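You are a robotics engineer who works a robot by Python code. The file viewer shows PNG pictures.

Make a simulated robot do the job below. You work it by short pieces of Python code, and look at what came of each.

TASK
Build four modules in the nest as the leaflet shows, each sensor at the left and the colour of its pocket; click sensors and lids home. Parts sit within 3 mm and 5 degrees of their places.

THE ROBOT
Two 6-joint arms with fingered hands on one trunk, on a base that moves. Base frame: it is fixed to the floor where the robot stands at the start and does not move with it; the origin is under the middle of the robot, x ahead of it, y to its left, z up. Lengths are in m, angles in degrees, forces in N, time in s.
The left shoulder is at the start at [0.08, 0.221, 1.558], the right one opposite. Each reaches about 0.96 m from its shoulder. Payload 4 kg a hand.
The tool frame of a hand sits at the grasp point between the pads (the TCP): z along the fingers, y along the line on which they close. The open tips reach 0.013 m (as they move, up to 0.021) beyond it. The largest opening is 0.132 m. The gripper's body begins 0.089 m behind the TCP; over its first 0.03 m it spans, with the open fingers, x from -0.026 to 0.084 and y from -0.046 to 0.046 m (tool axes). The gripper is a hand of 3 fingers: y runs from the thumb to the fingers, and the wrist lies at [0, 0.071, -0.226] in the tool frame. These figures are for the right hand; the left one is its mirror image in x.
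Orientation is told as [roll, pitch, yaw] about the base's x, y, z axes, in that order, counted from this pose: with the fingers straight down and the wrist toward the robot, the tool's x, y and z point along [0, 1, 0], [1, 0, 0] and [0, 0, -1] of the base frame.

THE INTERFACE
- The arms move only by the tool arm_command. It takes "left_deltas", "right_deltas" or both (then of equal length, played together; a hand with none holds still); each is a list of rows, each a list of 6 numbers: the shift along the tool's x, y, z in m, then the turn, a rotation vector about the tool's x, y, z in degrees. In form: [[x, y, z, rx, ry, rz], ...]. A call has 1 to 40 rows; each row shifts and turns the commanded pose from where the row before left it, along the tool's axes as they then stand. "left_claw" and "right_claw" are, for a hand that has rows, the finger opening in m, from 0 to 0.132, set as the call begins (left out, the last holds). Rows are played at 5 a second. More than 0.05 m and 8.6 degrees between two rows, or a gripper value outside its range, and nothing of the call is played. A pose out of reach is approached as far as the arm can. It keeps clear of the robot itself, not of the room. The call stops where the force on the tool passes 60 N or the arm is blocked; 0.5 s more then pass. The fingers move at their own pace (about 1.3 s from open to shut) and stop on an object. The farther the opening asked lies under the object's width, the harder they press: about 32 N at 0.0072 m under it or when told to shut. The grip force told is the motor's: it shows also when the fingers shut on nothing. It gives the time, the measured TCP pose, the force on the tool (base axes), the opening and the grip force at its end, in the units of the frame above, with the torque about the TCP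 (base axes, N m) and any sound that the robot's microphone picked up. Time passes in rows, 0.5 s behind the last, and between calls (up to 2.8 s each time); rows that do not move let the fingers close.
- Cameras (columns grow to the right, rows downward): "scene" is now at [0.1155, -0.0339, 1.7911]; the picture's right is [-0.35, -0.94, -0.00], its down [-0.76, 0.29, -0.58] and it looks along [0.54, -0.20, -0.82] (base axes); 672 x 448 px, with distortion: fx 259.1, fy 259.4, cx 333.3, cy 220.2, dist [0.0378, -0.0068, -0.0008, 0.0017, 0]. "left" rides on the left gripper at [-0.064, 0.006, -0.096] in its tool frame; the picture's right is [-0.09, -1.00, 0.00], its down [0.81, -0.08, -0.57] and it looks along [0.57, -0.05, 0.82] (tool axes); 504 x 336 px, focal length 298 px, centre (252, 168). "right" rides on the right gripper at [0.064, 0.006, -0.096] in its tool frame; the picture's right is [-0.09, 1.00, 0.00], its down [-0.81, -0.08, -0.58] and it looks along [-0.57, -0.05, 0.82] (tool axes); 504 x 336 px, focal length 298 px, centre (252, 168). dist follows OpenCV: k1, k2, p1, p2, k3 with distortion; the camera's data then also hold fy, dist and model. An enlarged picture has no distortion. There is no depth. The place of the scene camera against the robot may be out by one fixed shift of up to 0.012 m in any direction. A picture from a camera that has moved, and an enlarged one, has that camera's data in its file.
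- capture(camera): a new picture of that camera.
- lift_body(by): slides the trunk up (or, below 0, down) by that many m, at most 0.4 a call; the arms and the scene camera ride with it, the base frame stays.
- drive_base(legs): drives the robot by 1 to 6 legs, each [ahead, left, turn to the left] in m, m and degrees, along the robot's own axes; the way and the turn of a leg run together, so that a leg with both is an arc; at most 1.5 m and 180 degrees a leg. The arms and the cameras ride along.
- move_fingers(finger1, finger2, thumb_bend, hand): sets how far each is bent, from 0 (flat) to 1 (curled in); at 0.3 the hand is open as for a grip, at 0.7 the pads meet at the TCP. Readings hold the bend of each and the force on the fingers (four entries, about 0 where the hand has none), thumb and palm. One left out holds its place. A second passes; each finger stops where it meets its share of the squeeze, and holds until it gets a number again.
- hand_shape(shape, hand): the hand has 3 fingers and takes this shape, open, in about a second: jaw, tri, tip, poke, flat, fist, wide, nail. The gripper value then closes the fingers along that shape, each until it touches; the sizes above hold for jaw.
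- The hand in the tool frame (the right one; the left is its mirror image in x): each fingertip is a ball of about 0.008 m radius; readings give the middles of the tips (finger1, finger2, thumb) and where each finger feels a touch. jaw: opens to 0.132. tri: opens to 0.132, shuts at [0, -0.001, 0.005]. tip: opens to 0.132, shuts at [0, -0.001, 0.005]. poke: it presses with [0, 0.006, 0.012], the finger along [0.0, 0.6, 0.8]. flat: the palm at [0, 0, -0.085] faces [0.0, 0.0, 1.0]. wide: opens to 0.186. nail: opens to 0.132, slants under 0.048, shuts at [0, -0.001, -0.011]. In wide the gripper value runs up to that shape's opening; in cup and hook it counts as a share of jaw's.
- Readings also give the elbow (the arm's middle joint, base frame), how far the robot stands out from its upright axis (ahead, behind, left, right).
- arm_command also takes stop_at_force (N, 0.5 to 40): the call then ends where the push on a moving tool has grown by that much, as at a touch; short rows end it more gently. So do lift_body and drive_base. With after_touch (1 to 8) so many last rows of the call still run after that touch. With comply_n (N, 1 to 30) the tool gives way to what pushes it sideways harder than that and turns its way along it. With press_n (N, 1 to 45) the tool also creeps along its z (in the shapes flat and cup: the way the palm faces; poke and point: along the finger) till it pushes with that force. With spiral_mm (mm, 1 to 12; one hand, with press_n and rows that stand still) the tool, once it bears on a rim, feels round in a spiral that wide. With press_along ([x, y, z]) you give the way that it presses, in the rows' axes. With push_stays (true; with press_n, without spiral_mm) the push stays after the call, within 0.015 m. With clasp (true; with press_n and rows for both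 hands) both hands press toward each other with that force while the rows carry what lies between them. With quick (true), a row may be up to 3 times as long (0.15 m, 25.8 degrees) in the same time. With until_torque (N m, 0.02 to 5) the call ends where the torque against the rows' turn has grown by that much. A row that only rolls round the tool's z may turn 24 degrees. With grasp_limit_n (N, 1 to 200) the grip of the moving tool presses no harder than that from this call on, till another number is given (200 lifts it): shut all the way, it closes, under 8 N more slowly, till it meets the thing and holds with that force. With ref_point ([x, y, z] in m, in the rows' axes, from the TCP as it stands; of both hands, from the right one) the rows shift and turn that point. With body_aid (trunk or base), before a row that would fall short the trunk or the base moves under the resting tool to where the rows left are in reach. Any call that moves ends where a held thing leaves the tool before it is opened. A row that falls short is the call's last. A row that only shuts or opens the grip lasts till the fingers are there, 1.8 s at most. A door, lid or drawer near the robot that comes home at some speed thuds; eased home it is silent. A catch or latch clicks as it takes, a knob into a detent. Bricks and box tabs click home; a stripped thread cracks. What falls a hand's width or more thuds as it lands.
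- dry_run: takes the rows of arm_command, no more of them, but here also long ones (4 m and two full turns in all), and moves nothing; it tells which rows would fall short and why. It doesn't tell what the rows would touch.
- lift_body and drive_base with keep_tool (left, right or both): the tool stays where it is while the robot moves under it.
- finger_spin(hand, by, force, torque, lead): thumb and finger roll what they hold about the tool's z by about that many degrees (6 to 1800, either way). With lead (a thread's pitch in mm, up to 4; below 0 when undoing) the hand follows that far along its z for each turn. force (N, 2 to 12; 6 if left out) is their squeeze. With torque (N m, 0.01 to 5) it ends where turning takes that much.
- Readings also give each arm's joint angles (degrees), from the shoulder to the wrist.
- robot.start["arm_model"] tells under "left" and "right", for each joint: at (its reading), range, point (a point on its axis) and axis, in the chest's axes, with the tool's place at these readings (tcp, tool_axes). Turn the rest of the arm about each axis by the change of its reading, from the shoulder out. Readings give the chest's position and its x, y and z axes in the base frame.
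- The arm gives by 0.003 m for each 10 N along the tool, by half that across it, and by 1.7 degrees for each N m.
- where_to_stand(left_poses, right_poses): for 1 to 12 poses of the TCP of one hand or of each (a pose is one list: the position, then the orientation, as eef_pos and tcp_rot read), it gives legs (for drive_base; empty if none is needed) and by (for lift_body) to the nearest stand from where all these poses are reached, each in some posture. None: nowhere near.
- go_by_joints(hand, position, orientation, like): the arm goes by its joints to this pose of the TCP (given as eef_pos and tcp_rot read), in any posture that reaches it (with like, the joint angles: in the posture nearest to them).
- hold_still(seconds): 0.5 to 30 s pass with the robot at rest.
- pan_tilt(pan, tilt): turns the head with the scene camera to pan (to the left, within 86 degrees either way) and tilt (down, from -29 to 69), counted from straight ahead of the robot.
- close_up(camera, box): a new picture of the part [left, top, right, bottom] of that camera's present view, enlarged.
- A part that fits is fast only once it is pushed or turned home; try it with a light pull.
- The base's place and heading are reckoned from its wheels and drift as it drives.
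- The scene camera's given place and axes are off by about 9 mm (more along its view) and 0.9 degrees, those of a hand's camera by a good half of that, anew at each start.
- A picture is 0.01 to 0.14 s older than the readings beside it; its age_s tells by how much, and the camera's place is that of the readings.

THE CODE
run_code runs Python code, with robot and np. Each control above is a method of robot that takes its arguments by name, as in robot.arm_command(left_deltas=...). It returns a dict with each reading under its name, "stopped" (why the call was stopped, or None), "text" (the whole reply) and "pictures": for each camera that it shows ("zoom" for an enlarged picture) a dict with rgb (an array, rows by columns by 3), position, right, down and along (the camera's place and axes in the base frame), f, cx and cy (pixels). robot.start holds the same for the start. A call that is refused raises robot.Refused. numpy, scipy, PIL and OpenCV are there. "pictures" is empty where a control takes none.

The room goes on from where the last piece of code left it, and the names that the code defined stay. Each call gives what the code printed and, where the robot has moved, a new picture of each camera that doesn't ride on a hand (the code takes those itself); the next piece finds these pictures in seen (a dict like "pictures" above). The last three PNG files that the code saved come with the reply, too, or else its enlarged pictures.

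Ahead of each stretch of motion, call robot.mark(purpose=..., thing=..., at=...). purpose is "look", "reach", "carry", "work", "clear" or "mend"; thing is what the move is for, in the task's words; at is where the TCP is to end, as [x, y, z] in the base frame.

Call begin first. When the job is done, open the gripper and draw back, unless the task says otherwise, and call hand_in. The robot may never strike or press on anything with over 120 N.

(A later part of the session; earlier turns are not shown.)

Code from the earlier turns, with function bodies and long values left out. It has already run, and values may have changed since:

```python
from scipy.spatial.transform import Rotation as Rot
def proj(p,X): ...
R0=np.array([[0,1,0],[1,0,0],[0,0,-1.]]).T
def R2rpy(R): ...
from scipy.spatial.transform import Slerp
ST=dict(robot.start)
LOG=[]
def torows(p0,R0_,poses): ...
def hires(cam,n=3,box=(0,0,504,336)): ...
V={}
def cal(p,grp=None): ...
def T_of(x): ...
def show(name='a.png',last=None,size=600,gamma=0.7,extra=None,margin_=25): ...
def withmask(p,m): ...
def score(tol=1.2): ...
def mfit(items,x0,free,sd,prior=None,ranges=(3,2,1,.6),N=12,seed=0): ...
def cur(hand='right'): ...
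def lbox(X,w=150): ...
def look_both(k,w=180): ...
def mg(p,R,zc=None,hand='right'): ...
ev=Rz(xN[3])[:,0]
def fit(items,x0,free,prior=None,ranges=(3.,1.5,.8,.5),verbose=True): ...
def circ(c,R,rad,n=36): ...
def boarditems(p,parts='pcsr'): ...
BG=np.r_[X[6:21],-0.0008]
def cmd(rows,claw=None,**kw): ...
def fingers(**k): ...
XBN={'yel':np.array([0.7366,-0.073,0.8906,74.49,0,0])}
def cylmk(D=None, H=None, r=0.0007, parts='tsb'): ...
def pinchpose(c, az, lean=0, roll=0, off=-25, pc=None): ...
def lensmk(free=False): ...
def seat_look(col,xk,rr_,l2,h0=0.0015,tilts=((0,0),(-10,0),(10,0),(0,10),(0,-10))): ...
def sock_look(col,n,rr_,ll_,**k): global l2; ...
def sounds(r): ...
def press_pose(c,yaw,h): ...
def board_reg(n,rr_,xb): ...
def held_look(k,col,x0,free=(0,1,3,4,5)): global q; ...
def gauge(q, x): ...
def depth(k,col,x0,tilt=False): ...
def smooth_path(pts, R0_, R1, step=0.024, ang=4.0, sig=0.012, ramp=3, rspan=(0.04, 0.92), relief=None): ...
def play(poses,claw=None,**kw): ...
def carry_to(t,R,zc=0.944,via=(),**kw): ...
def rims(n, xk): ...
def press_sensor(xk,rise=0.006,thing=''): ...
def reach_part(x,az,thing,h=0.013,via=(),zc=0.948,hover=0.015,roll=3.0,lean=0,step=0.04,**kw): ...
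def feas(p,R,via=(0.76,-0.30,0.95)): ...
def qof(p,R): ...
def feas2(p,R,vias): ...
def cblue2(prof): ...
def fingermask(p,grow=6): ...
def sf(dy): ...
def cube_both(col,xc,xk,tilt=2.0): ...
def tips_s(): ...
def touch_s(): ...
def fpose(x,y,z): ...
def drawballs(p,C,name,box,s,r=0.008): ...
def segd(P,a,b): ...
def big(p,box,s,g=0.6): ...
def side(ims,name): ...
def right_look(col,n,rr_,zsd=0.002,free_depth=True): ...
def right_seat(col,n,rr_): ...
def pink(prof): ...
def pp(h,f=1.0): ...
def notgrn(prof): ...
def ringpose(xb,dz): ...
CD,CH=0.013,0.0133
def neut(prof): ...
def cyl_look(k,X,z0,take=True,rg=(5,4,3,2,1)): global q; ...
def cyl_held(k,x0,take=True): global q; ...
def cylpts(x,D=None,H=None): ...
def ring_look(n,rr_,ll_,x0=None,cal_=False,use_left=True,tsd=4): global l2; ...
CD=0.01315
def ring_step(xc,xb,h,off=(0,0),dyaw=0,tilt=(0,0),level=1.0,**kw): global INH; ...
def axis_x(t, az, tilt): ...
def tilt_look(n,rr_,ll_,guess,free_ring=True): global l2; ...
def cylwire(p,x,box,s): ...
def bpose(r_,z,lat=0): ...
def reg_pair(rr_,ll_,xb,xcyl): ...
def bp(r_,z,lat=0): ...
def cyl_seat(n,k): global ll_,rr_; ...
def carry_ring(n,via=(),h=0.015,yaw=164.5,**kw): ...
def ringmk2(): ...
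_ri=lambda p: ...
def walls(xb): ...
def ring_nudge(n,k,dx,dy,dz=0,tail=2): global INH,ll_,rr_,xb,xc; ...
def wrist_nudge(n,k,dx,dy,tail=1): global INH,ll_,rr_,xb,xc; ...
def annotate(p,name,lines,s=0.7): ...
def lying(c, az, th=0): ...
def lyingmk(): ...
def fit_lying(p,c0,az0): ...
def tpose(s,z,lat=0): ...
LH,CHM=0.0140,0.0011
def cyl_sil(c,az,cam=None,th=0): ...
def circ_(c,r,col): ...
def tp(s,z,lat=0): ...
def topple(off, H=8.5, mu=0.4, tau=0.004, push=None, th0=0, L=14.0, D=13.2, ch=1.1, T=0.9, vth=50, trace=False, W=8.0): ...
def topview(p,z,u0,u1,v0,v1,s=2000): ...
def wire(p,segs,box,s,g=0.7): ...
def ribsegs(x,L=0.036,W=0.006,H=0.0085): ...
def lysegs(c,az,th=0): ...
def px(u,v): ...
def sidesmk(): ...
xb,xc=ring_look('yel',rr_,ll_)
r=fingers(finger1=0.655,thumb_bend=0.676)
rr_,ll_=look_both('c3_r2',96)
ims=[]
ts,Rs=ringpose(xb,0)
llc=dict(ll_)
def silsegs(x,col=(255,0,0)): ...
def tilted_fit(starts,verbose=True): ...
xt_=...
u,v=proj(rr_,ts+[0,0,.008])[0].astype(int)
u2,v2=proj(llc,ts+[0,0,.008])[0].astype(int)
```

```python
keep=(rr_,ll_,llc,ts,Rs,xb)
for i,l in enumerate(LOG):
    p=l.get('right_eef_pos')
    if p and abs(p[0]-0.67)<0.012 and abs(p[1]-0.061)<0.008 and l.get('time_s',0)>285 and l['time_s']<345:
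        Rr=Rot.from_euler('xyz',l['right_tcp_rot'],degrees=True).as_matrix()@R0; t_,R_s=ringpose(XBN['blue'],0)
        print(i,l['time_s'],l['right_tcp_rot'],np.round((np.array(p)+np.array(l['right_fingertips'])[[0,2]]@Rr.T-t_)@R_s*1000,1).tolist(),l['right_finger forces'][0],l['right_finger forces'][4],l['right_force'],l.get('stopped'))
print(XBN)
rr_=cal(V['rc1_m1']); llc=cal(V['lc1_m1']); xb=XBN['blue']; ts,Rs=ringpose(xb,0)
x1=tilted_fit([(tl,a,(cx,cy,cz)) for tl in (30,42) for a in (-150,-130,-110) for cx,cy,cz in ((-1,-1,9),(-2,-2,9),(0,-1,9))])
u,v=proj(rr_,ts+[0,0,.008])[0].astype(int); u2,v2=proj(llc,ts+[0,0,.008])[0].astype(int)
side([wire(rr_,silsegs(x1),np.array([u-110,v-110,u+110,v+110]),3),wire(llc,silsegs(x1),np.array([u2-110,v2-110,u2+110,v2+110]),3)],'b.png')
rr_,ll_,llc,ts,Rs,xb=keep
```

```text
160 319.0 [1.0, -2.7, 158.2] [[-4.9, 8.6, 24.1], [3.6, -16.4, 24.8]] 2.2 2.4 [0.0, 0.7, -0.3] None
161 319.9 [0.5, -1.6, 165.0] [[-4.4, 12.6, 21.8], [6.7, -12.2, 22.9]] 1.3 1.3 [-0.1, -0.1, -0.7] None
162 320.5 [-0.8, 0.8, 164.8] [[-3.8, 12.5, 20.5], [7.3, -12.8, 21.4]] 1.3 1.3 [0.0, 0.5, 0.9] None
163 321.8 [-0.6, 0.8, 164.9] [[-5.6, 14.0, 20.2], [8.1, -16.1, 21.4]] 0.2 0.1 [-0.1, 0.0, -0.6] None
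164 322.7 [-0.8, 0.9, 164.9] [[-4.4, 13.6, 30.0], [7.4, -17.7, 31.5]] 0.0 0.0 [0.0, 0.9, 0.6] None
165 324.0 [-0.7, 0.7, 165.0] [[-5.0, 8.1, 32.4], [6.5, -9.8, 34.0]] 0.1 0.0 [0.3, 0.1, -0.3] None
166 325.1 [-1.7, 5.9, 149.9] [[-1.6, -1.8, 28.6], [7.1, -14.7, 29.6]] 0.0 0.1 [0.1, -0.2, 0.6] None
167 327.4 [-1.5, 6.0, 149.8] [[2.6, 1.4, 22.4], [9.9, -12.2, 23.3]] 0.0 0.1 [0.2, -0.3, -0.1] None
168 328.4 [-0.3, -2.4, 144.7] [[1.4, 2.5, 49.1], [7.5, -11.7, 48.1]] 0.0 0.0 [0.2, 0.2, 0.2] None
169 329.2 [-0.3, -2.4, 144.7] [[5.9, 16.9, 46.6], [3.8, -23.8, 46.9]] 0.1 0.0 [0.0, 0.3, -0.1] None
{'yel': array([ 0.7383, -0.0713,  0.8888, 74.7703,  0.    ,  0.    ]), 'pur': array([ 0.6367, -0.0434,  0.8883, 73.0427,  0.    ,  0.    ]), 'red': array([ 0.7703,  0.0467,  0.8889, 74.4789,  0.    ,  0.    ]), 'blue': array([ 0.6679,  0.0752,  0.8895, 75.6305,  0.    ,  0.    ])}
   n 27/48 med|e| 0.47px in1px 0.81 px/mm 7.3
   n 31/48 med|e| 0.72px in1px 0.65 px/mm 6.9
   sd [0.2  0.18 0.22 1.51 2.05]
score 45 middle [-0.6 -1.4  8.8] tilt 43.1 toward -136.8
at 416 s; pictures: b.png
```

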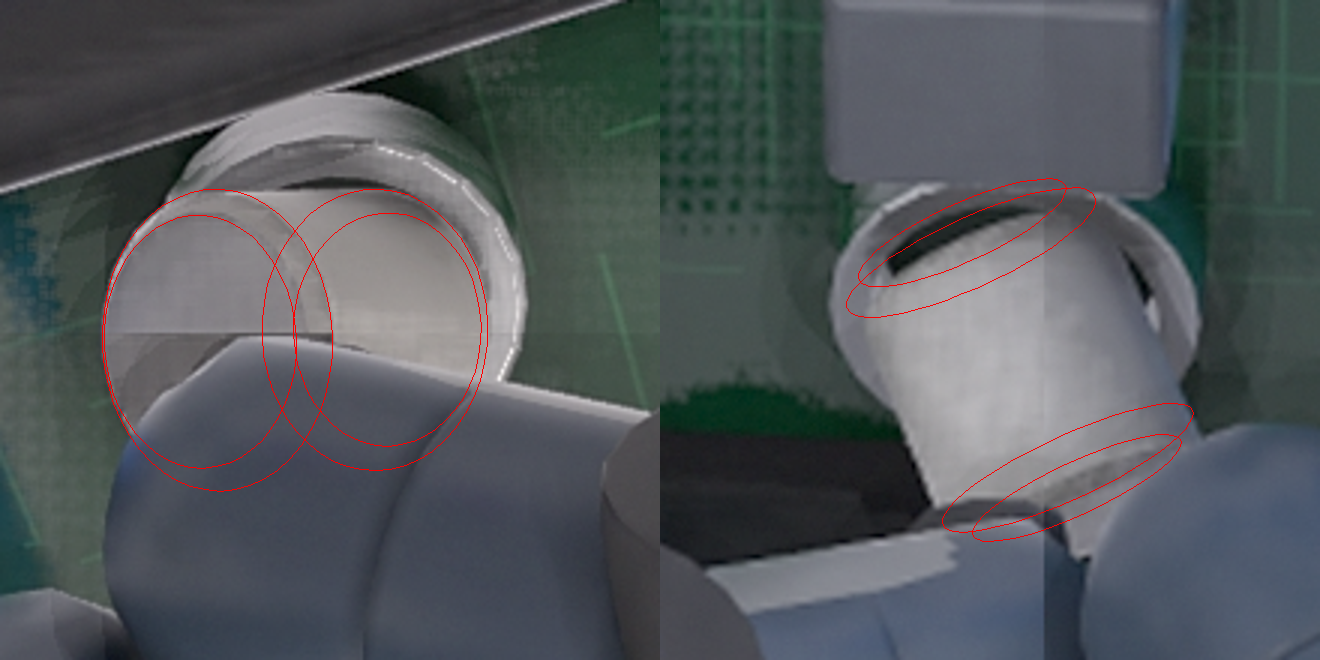

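```python
XBN['yel'][:2]=xb[:2]; ts,Rs=ringpose(xb,0); S0=(ts,Rs); F1=np.array([11.8,4.6,3.3])/1000
e_=-np.array([np.cos(np.radians(-26)),np.sin(np.radians(-26)),0])
def ballpose(rad,z,yaw=160,lat=0): return pinchpose(ts+Rs@(e_*rad+np.cross([0,0,1],e_)*lat+[0,0,z])/1000,yaw,0,-6,off=0,pc=F1)
p0,R_=cur(); ph,Rh=ballpose(-4.1,32.5); print(R2rpy(Rh),mg(ph,Rh),(ph-p0)@Rs*1000)
robot.mark(purpose='mend',thing='tilted white cylinder',at=[float(a) for a in ballpose(2.5,21.8)[0]])
cmd(torows(p0,R_,[(p0+[0,0,0.005]+Rs[:,1]*0.0005,R_),(p0+[0,0,0.011],R_)]))
p0,R_=cur(); cmd(torows(p0,R_,[((p0+ph)/2+[0,0,0.001],Slerp([0,1],Rot.from_matrix([R_,Rh]))(0.5).as_matrix()),(ph,Rh)]),grasp_limit_n=30)
fingers(finger1=0.72,thumb_bend=0.72); print(tips_s())
rr_,ll_=look_both('c3_m6',96)
u,v=proj(rr_,ts+[0,0,.008])[0].astype(int); u2,v2=proj(ll_,ts+[0,0,.014])[0].astype(int)
llc=dict(ll_); llc['position']=np.asarray(ll_['position'])+Rs@np.array([1.11,0.71,0])/1000
ringsegs=[(circ(ts+[0,0,BG[14]],Rs,rad,40)[0],(0,255,255)) for rad in (BG[12],BG[13])]
side([wire(rr_,silsegs(xt_)+ringsegs,np.array([u-130,v-110,u+130,v+150]),2.5),wire(llc,silsegs(xt_),np.array([u2-130,v2-110,u2+130,v2+150]),2.5)],'b.png')
```

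```text
[  0.   6. 160.] 45(j5,el95) [10.3289 -7.393   8.8183]
t 417.2 stopped None | pos [0.7342, -0.0912, 0.927] rot [-0.6, 0.8, 159.8] F [-0.1, 0.2, -0.2] open 0.0175 grip 0.1 q [-39.1, -11.8, 0.0, 98.1, -38.4, -69.7, -107.8]
  extra {"right joints allow a turn about the tool's z of": [70.0, -40.0]}
  tips [[0.0112, 0.0157, 0.0055], [-0.0118, 0.1016, -0.0116], [0.0001, -0.0141, 0.0041]] ff [0.0, 0.1, 0.0, 0.0, 0.0, 0.1]
t 418.1 stopped None | pos [0.7447, -0.081, 0.9252] rot [0.1, 6.0, 160.2] F [0.1, -0.7, 0.1] open 0.0176 grip 0.0 q [-42.7, -10.2, 0.0, 95.1, -44.9, -69.9, -102.8]
  extra {"right joints allow a turn about the tool's z of": [80.0, -50.0]}
  tips [[0.0117, 0.0157, 0.0053], [-0.0118, 0.1016, -0.0116], [0.0001, -0.0141, 0.0041]] ff [0.0, 0.0, 0.0, 0.1, 0.0, 0.0]
t 419.0 stopped None | pos [0.7445, -0.081, 0.9251] rot [0.0, 6.0, 160.3] F [0.7, 0.5, -0.1] open 0.0013 grip 0.1 q [-42.7, -10.2, 0.0, 95.2, -44.9, -69.8, -102.8]
  extra {'left_mean force': [-0.14, -0.16, -0.09], 'right_mean force': [0.17, 0.0, -0.08]}
  tips [[0.0122, 0.0048, 0.0026], [-0.0118, 0.1016, -0.0116], [0.0002, -0.0059, 0.0025]] bend [0.72, 0.03, 0.72] ff [0.0, 0.0, 0.1, 0.0, 0.0, 0.0]
[[  5.6  -2.   32.9]
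 [ 16.7 -13.5  34.2]]
at 419 s; pictures: scene, b.png
```

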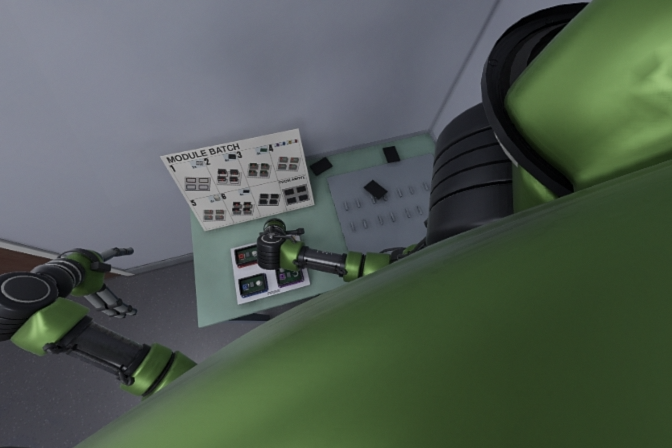

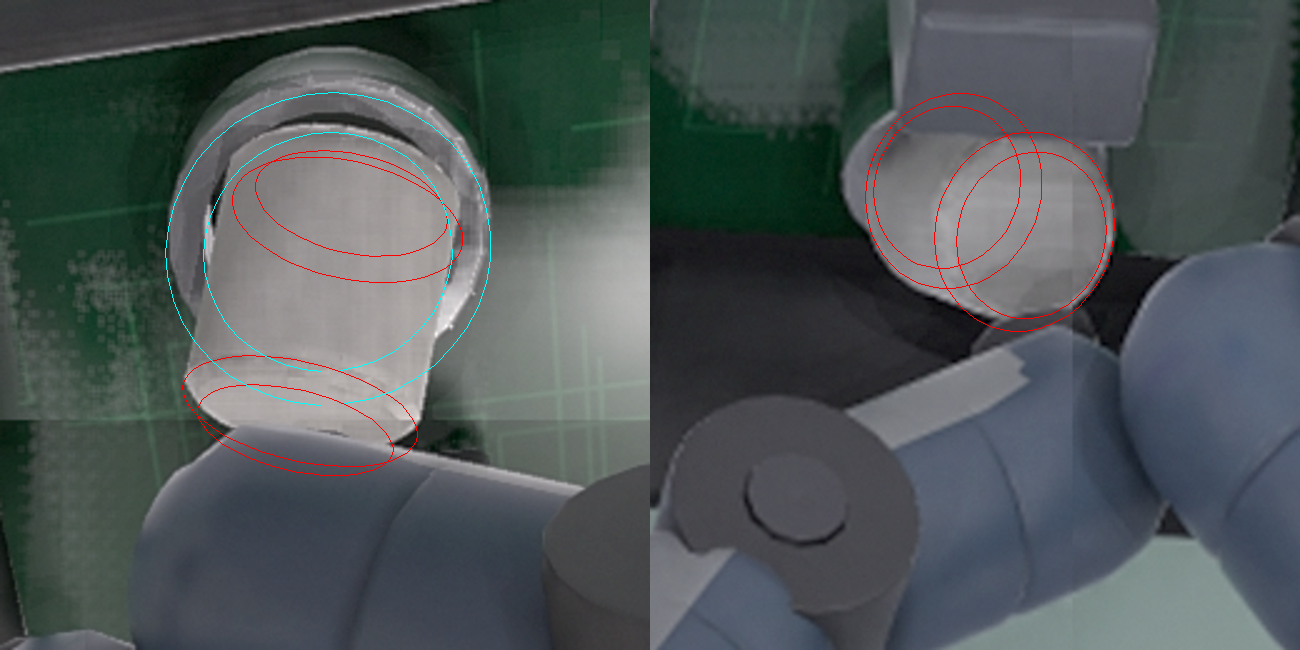

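```python
ts=ts+Rs@np.array([-0.001,0,0]); S0=(ts,Rs); p0,R_=cur()
poses=[ballpose(*a) for a in ((-4.3,28.5),(-4.1,25.0),(-2.2,24.7),(0,23.7),(1.3,22.7),(2.5,21.8))]
r=cmd(torows(p0,R_,poses),stop_at_force=4); print(tips_s(),touch_s())
rr_,ll_=look_both('c3_m7',96)
u,v=proj(rr_,ts+[0,0,.008])[0].astype(int); u2,v2=proj(ll_,ts+[0,0,.014])[0].astype(int)
side([big(rr_,np.array([u-130,v-110,u+130,v+150]),2.5,0.7),big(ll_,np.array([u2-130,v2-110,u2+130,v2+150]),2.5,0.7)],'b.png')
```

```text
t 421.2 stopped stopped in row 6 (right hand): the force on the tool changed by as much as was asked; the commanded pose now lies on the row's line, as far along as the tool got | pos [0.7403, -0.0855, 0.9183] rot [0.0, 6.1, 159.8] F [1.3, 0.0, 6.5] open 0.0002 grip 4.0 q [-42.5, -11.1, 0.0, 94.7, -45.3, -69.1, -101.6]
  extra {'right_touch': [[0.0095, 0.0027, 0.0112], None, None], "right joints allow a turn about the tool's z of": [80.0, -50.0], 'stopped in row 6 (right hand)': "the force on the tool changed by as much as was asked; the commanded pose now lies on the row's line, as far along as the tool got"}
  tips [[0.0119, 0.0033, 0.0042], [-0.0118, 0.1016, -0.0116], [-0.0003, -0.0068, 0.0026]] ff [7.1, 0.0, 0.0, 0.0, 0.0, 0.0]
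[[ -2.1  -1.6  24.6]
 [  9.2 -12.5  27.2]] [array([ 0.2, -3.2, 17.7]), None, None]
at 421 s; pictures: scene, b.png
```

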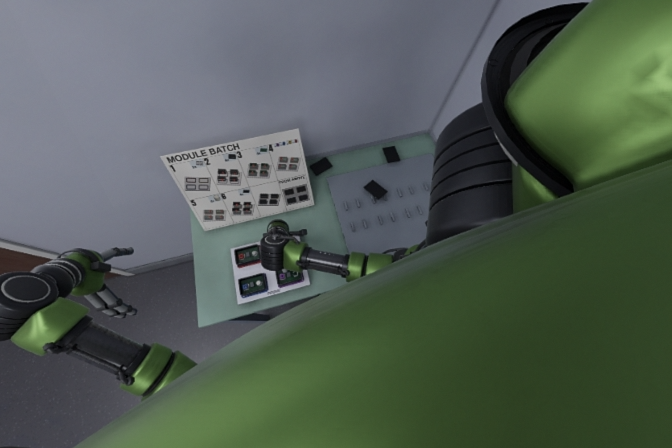

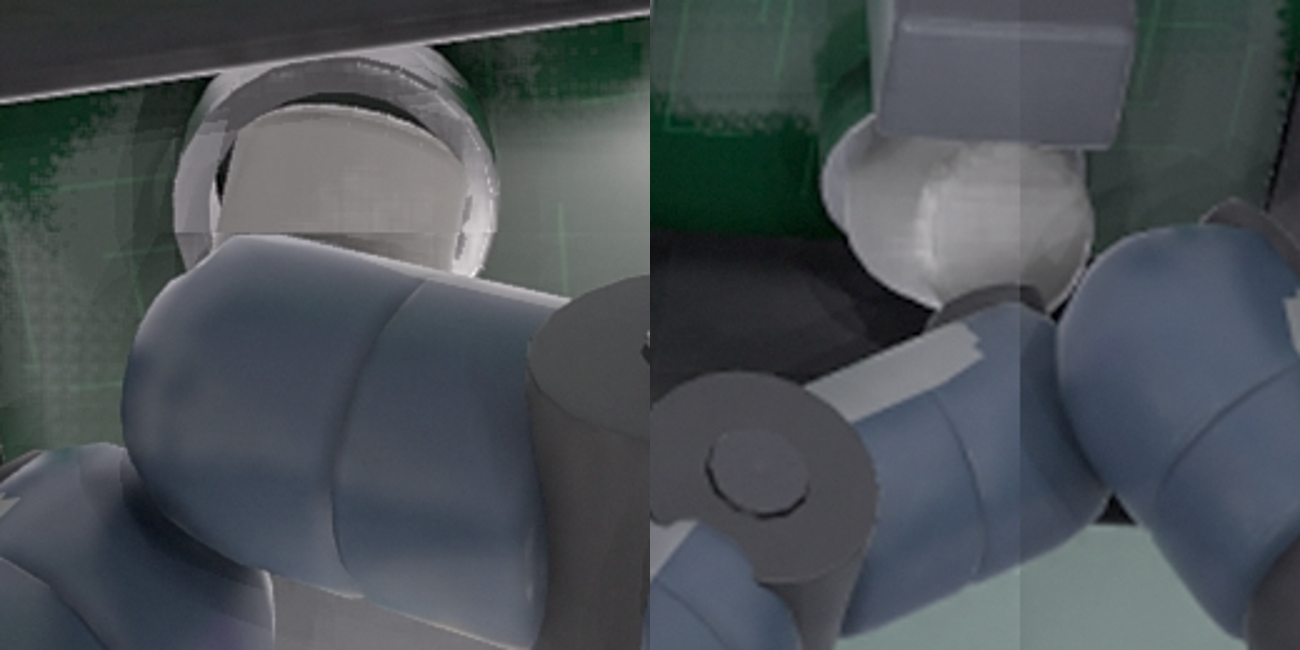

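```python
F1=np.array([12.0,4.6,2.9])/1000
p0,R_=cur()
poses=[(p0+[0,0,0.004],R_),ballpose(-2,29.5,165),ballpose(-6,29,172),ballpose(-9.5,27.5,179),ballpose(-10.3,25,182),ballpose(-10.3,23.3,182)]
print(mg(*poses[-1]))
r=play(poses+[poses[-1]]); print(tips_s(),touch_s())
rr_,ll_=look_both('c3_m8',96)
u,v=proj(rr_,ts+[0,0,.008])[0].astype(int); u2,v2=proj(ll_,ts+[0,0,.014])[0].astype(int)
ringsegs=[(circ(ts+[0,0,BG[14]],Rs,rad,40)[0],(0,255,255)) for rad in (BG[12],BG[13])]
side([wire(rr_,ringsegs,np.array([u-130,v-110,u+130,v+150]),2.5),big(ll_,np.array([u2-130,v2-110,u2+130,v2+150]),2.5,0.7)],'b.png')
```

```text
49(j6,el96)
rows 7 ik ((np.float64(46.1), 5, 0), array([ -39.,  -14.,    0.,   96.,  -37.,  -51., -123.]))
t 423.3 stopped None | pos [0.7429, -0.0747, 0.9136] rot [0.3, 6.1, -178.3] F [1.1, 0.4, 3.1] open 0.0003 grip 2.1 q [-39.9, -13.6, 0.0, 96.2, -38.3, -52.1, -122.0]
  extra {'right_touch': [[0.007, 0.0026, 0.0082], None, None], "right joints allow a turn about the tool's z of": [110.0, -30.0]}
  tips [[0.0121, 0.0044, 0.0025], [-0.0118, 0.1016, -0.0116], [-0.0003, -0.0068, 0.0026]] ff [4.0, 0.0, 0.0, 0.0, 0.1, 0.1]
[[ 11.   -5.   22.6]
 [ 26.1 -12.   23.6]] [array([16.6, -5.8, 17.1]), None, None]
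at 423 s; pictures: scene, b.png
```

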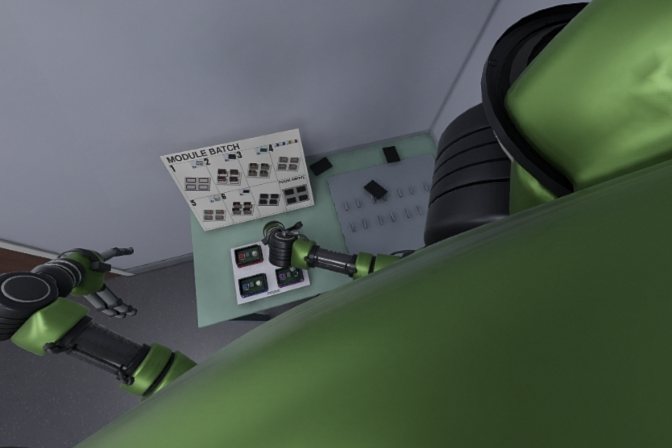

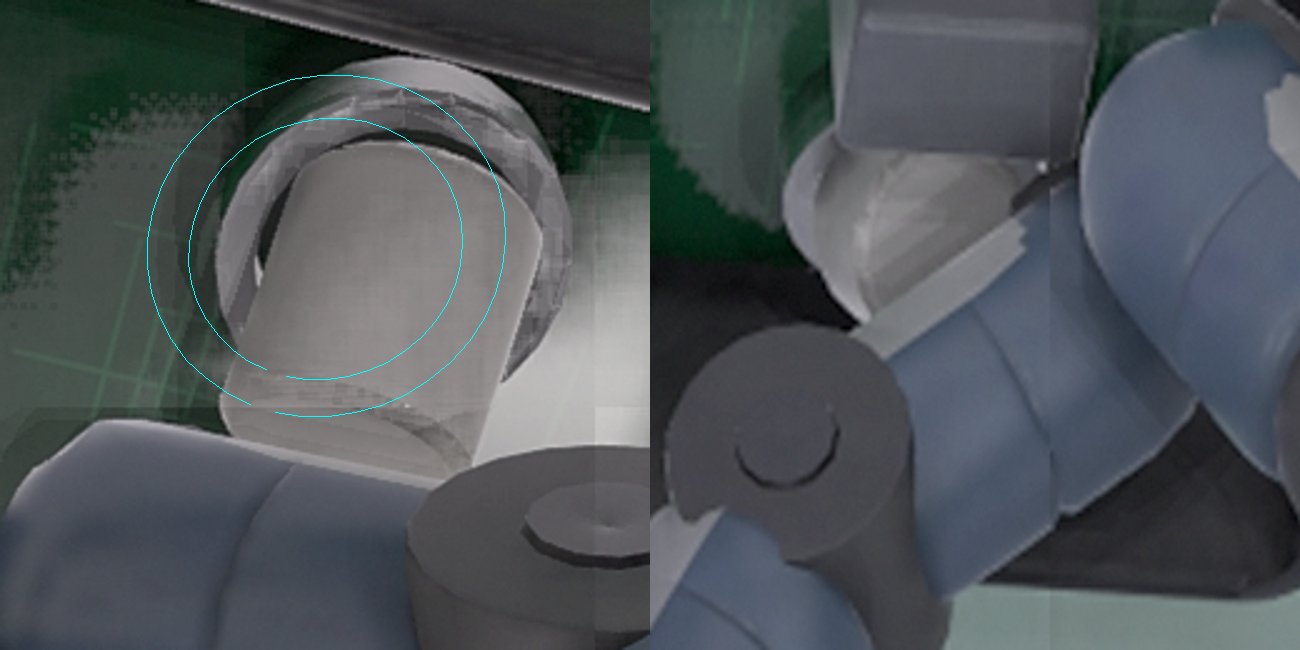

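```python
L2=hires('left',2,lbox(ts+ev*0.02,200)); V['lc3_m8w']=L2
big(cal(L2),(0,0,1008,672),1.2,0.6).save('a.png'); big(rr_,(0,0,1512,1008),0.8,0.6).save('b.png')
side([big(cal(V['lc3_m6']),(0,0,1008,672),0.75,0.6),big(cal(V['lc3_m8']),(0,0,1008,672),0.75,0.6)],'c.png')
print(V['lc3_m6']['position'],V['lc3_m8']['position'],BG)
```

```text
tile mismatch 0 1 367.9 -385.1 1502.8
tile mismatch 1 1 -136.1 -385.1 1502.8
[0.7736 0.3422 1.2402] [0.7738 0.3421 1.2402] [ 0.073   0.0462  0.002   0.012   0.016   0.015   0.0224  0.0149  0.0026  0.0029  0.0042 -0.0231  0.0091  0.007   0.0049 -0.0009]
at 423 s; pictures: a.png, b.png, c.png
```

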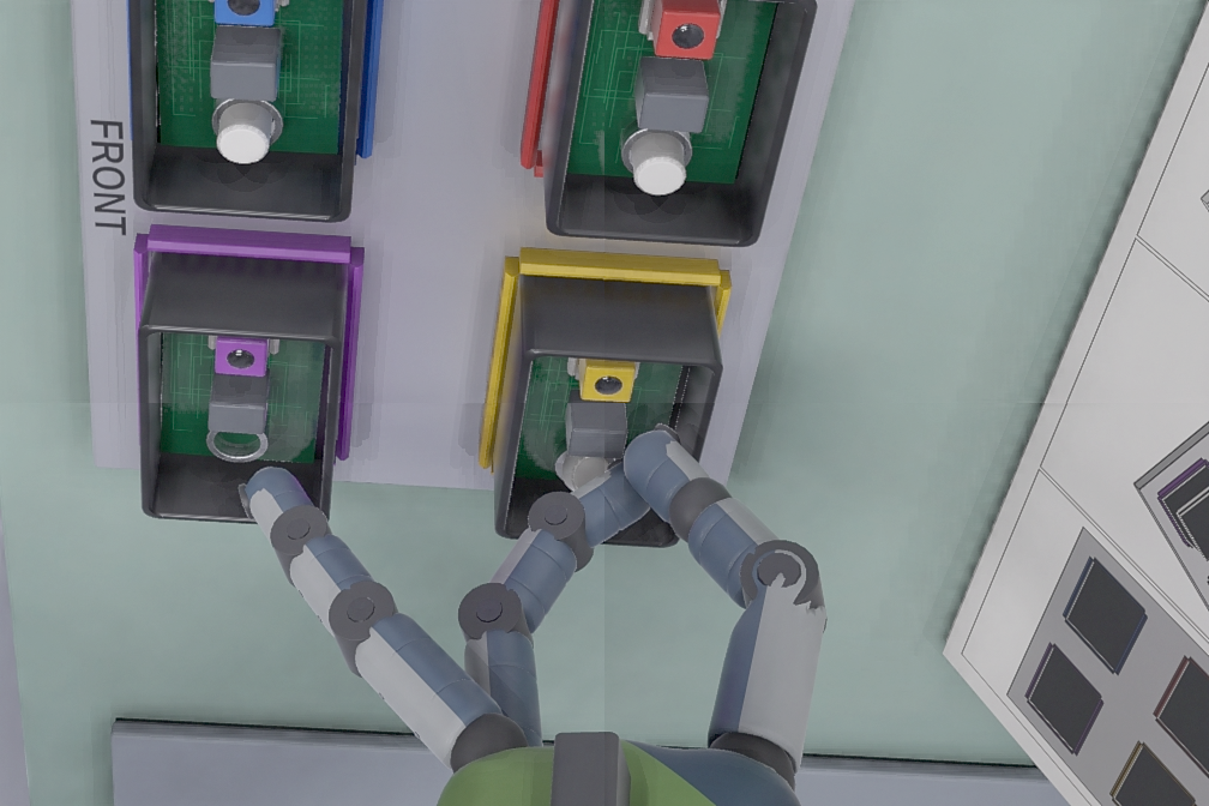

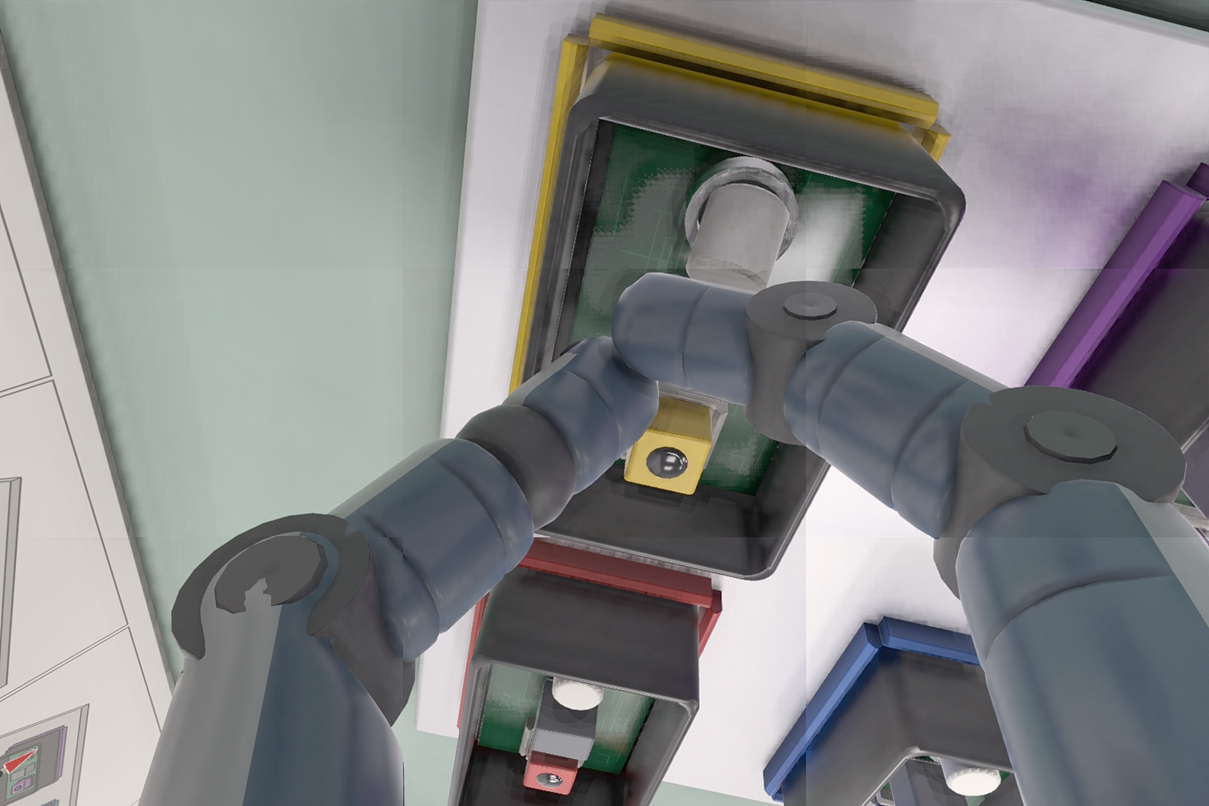

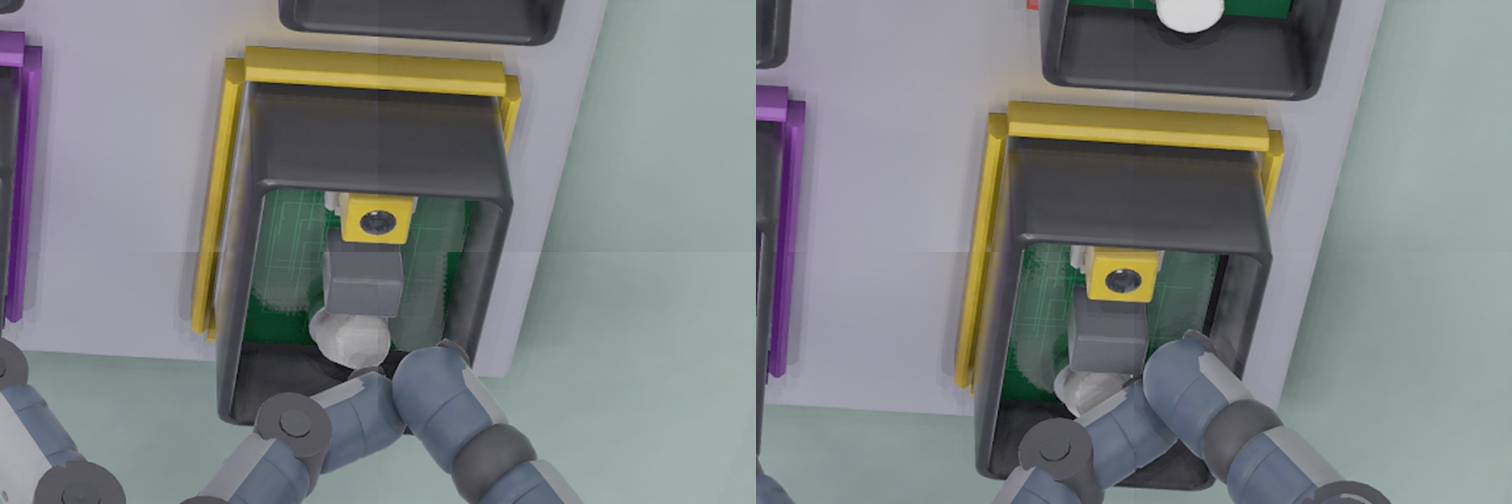

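```python
qb=withmask(rr_,fingermask(rr_,4)); x0=xb.copy(); x0[:3]+=Rs@np.array([-0.001,0.0033,0])
xb2=mfit(boarditems(qb,'r'),x0,[0,1],{0:.0007,1:.0007},N=8,ranges=(1.2,.8,.5)); print(xb2,(xb2[:3]-xb[:3])@Rs*1000)
xb3=fit(boarditems(qb,'r'),xb2,[0,1,2],ranges=(.5,.4)); print(xb3)
show('a.png',size=600)
```

```text
  best 23
   n 31/48 med|e| 0.69px in1px 0.74 px/mm 7.8
   sd [0.13 0.15]
[ 0.7345 -0.0716  0.8888 74.7703  0.      0.    ] [-1.2424  3.5875  0.    ]
   n 27/48 med|e| 0.38px in1px 0.81 px/mm 7.7
   sd [0.12 0.43 1.26]
[ 0.7345 -0.0714  0.8883 74.7703  0.      0.    ]
at 423 s; pictures: a.png
```

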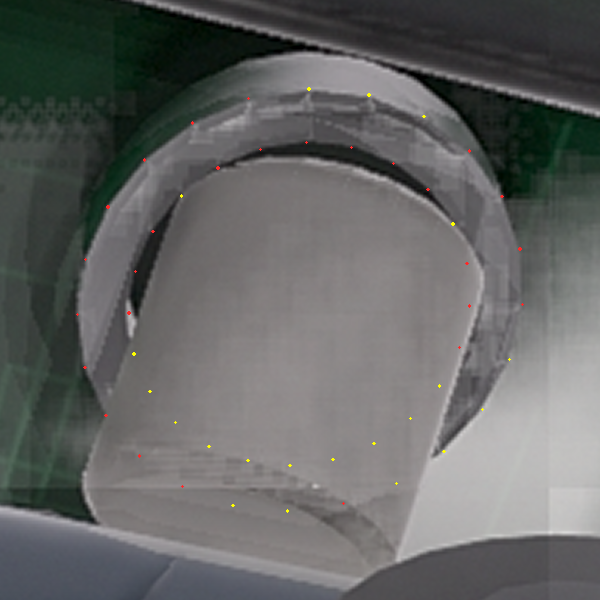

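```python
xb=xb2.copy(); XBN['yel'][:2]=xb[:2]; ts,Rs=ringpose(xb,0); S0=(ts,Rs); print(tips_s(),touch_s())
def lean_x(y):  # y: middle x,y,z (ring frame, m), azimuth, tilt
    d=np.array([np.sin(np.radians(y[4]))*np.cos(np.radians(y[3])),np.sin(np.radians(y[4]))*np.sin(np.radians(y[3])),np.cos(np.radians(y[4]))])
    return axis_x(ts+Rs@(np.asarray(y[:3])-d*LH/2),xb[3]+y[3],y[4])
def leanmk():
    def mk(y,cam):
        def fn(y):
            t,R=T_of(lean_x(y)); cl=R.T@(cam-t); a0=np.arctan2(cl[1],cl[0]); rho=np.hypot(cl[0],cl[1]); PP=[];TT=[];NN=[]
            for s in (-1,1):
                a=a0+s*np.arccos(CD/2/rho); n=np.array([np.cos(a),np.sin(a),0]); z=np.linspace(.002,.012,14)
                PP.append(n*CD/2+z[:,None]*[0,0,1]);TT.append(np.tile([0,0,1.],(14,1)));NN.append(np.tile(n,(14,1)))
            a=a0+np.linspace(-1.0,1.0,12); n=np.stack([np.cos(a),np.sin(a),0*a],1); T=np.stack([-np.sin(a),np.cos(a),0*a],1)
            PP.append(n*(CD/2-0.0005)+[0,0,0.0003]); TT.append(T); NN.append(n*0.5+[0,0,-1.])
            return np.vstack(PP)@R.T+t,np.vstack(TT)@R.T,np.vstack(NN)@R.T
        return fn
    return mk
qm=withmask(rr_,fingermask(rr_,3))
y=mfit([(qm,leanmk(),'any')],np.r_[0.0016,-0.0005,0.0089,-20,43,0],[0,1,3],{0:.0005,1:.0005,3:8},N=10,ranges=(1.2,.8,.5)); print(y[:3]*1000,y[3:])
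u,v=proj(rr_,ts+[0,0,.008])[0].astype(int)
ringsegs=[(circ(ts+[0,0,BG[14]],Rs,rad,40)[0],(0,255,255)) for rad in (BG[12],BG[13])]
side([wire(rr_,ringsegs+silsegs(lean_x(y)),np.array([u-130,v-110,u+130,v+150]),3)],'b.png')
```

```text
[[ 11.3  -8.6  22.6]
 [ 26.4 -15.6  23.6]] [array([16.8, -9.4, 17.1]), None, None]
  best 38
   n 40/40 med|e| 0.38px in1px 0.90 px/mm 8.0
   sd [0.14 0.1  2.67]
[ 1.8106 -0.3312  8.9   ] [-11.738  43.      0.   ]
at 423 s; pictures: b.png
```

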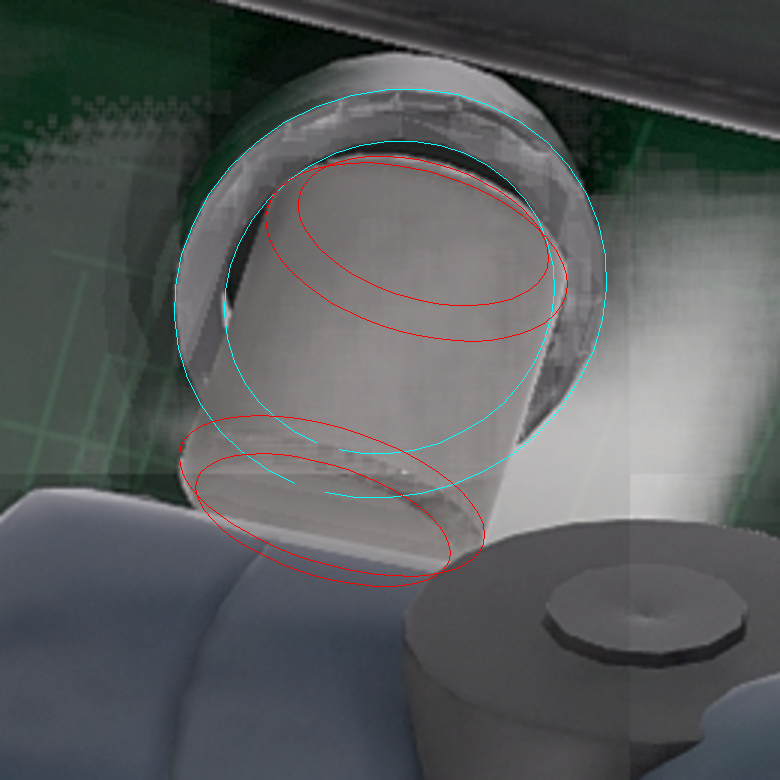

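```python
pl=cal(V['lc3_m8'])
def chipsegs(x):
    t,R=T_of(x); C=np.array([[1,1],[1,-1],[-1,-1],[-1,1],[1,1]])*[BG[3]/2,BG[4]/2]+[BG[15],0]; Pp=np.array([[1,1],[1,-1],[-1,-1],[-1,1],[1,1]])*[BG[0]/2,BG[1]/2]
    return [(np.c_[C,np.full(5,z)]@R.T+t,(255,255,0)) for z in (0,BG[5])]+[(np.c_[Pp,np.zeros(5)]@R.T+t,(255,0,255))]+[(circ(t+R@[BG[11],0,BG[14]],R,rad,40)[0],(0,255,255)) for rad in (BG[12],BG[13])]
def ballsegs(p,C,r=0.008):
    out=[]
    for c in C:
        v=c-p['position']; v/=np.linalg.norm(v); a=np.cross(v,[0,0,1.]); a/=np.linalg.norm(a); b=np.cross(v,a); t=np.linspace(0,2*np.pi,60); out.append((c+r*(np.cos(t)[:,None]*a+np.sin(t)[:,None]*b),(255,0,0)))
    return out
p_,R_=rr_['tcp']; TP=p_+np.array(ST['right_fingertips'])[[0,2]]@R_.T
wire(rr_,chipsegs(xb)+ballsegs(rr_,TP),(600,120,1250,760),1.6).save('a.png')
wire(pl,chipsegs(xb)+ballsegs(pl,TP),(260,280,760,672),2.4).save('b.png')
```

```text
at 423 s; pictures: a.png, b.png
```

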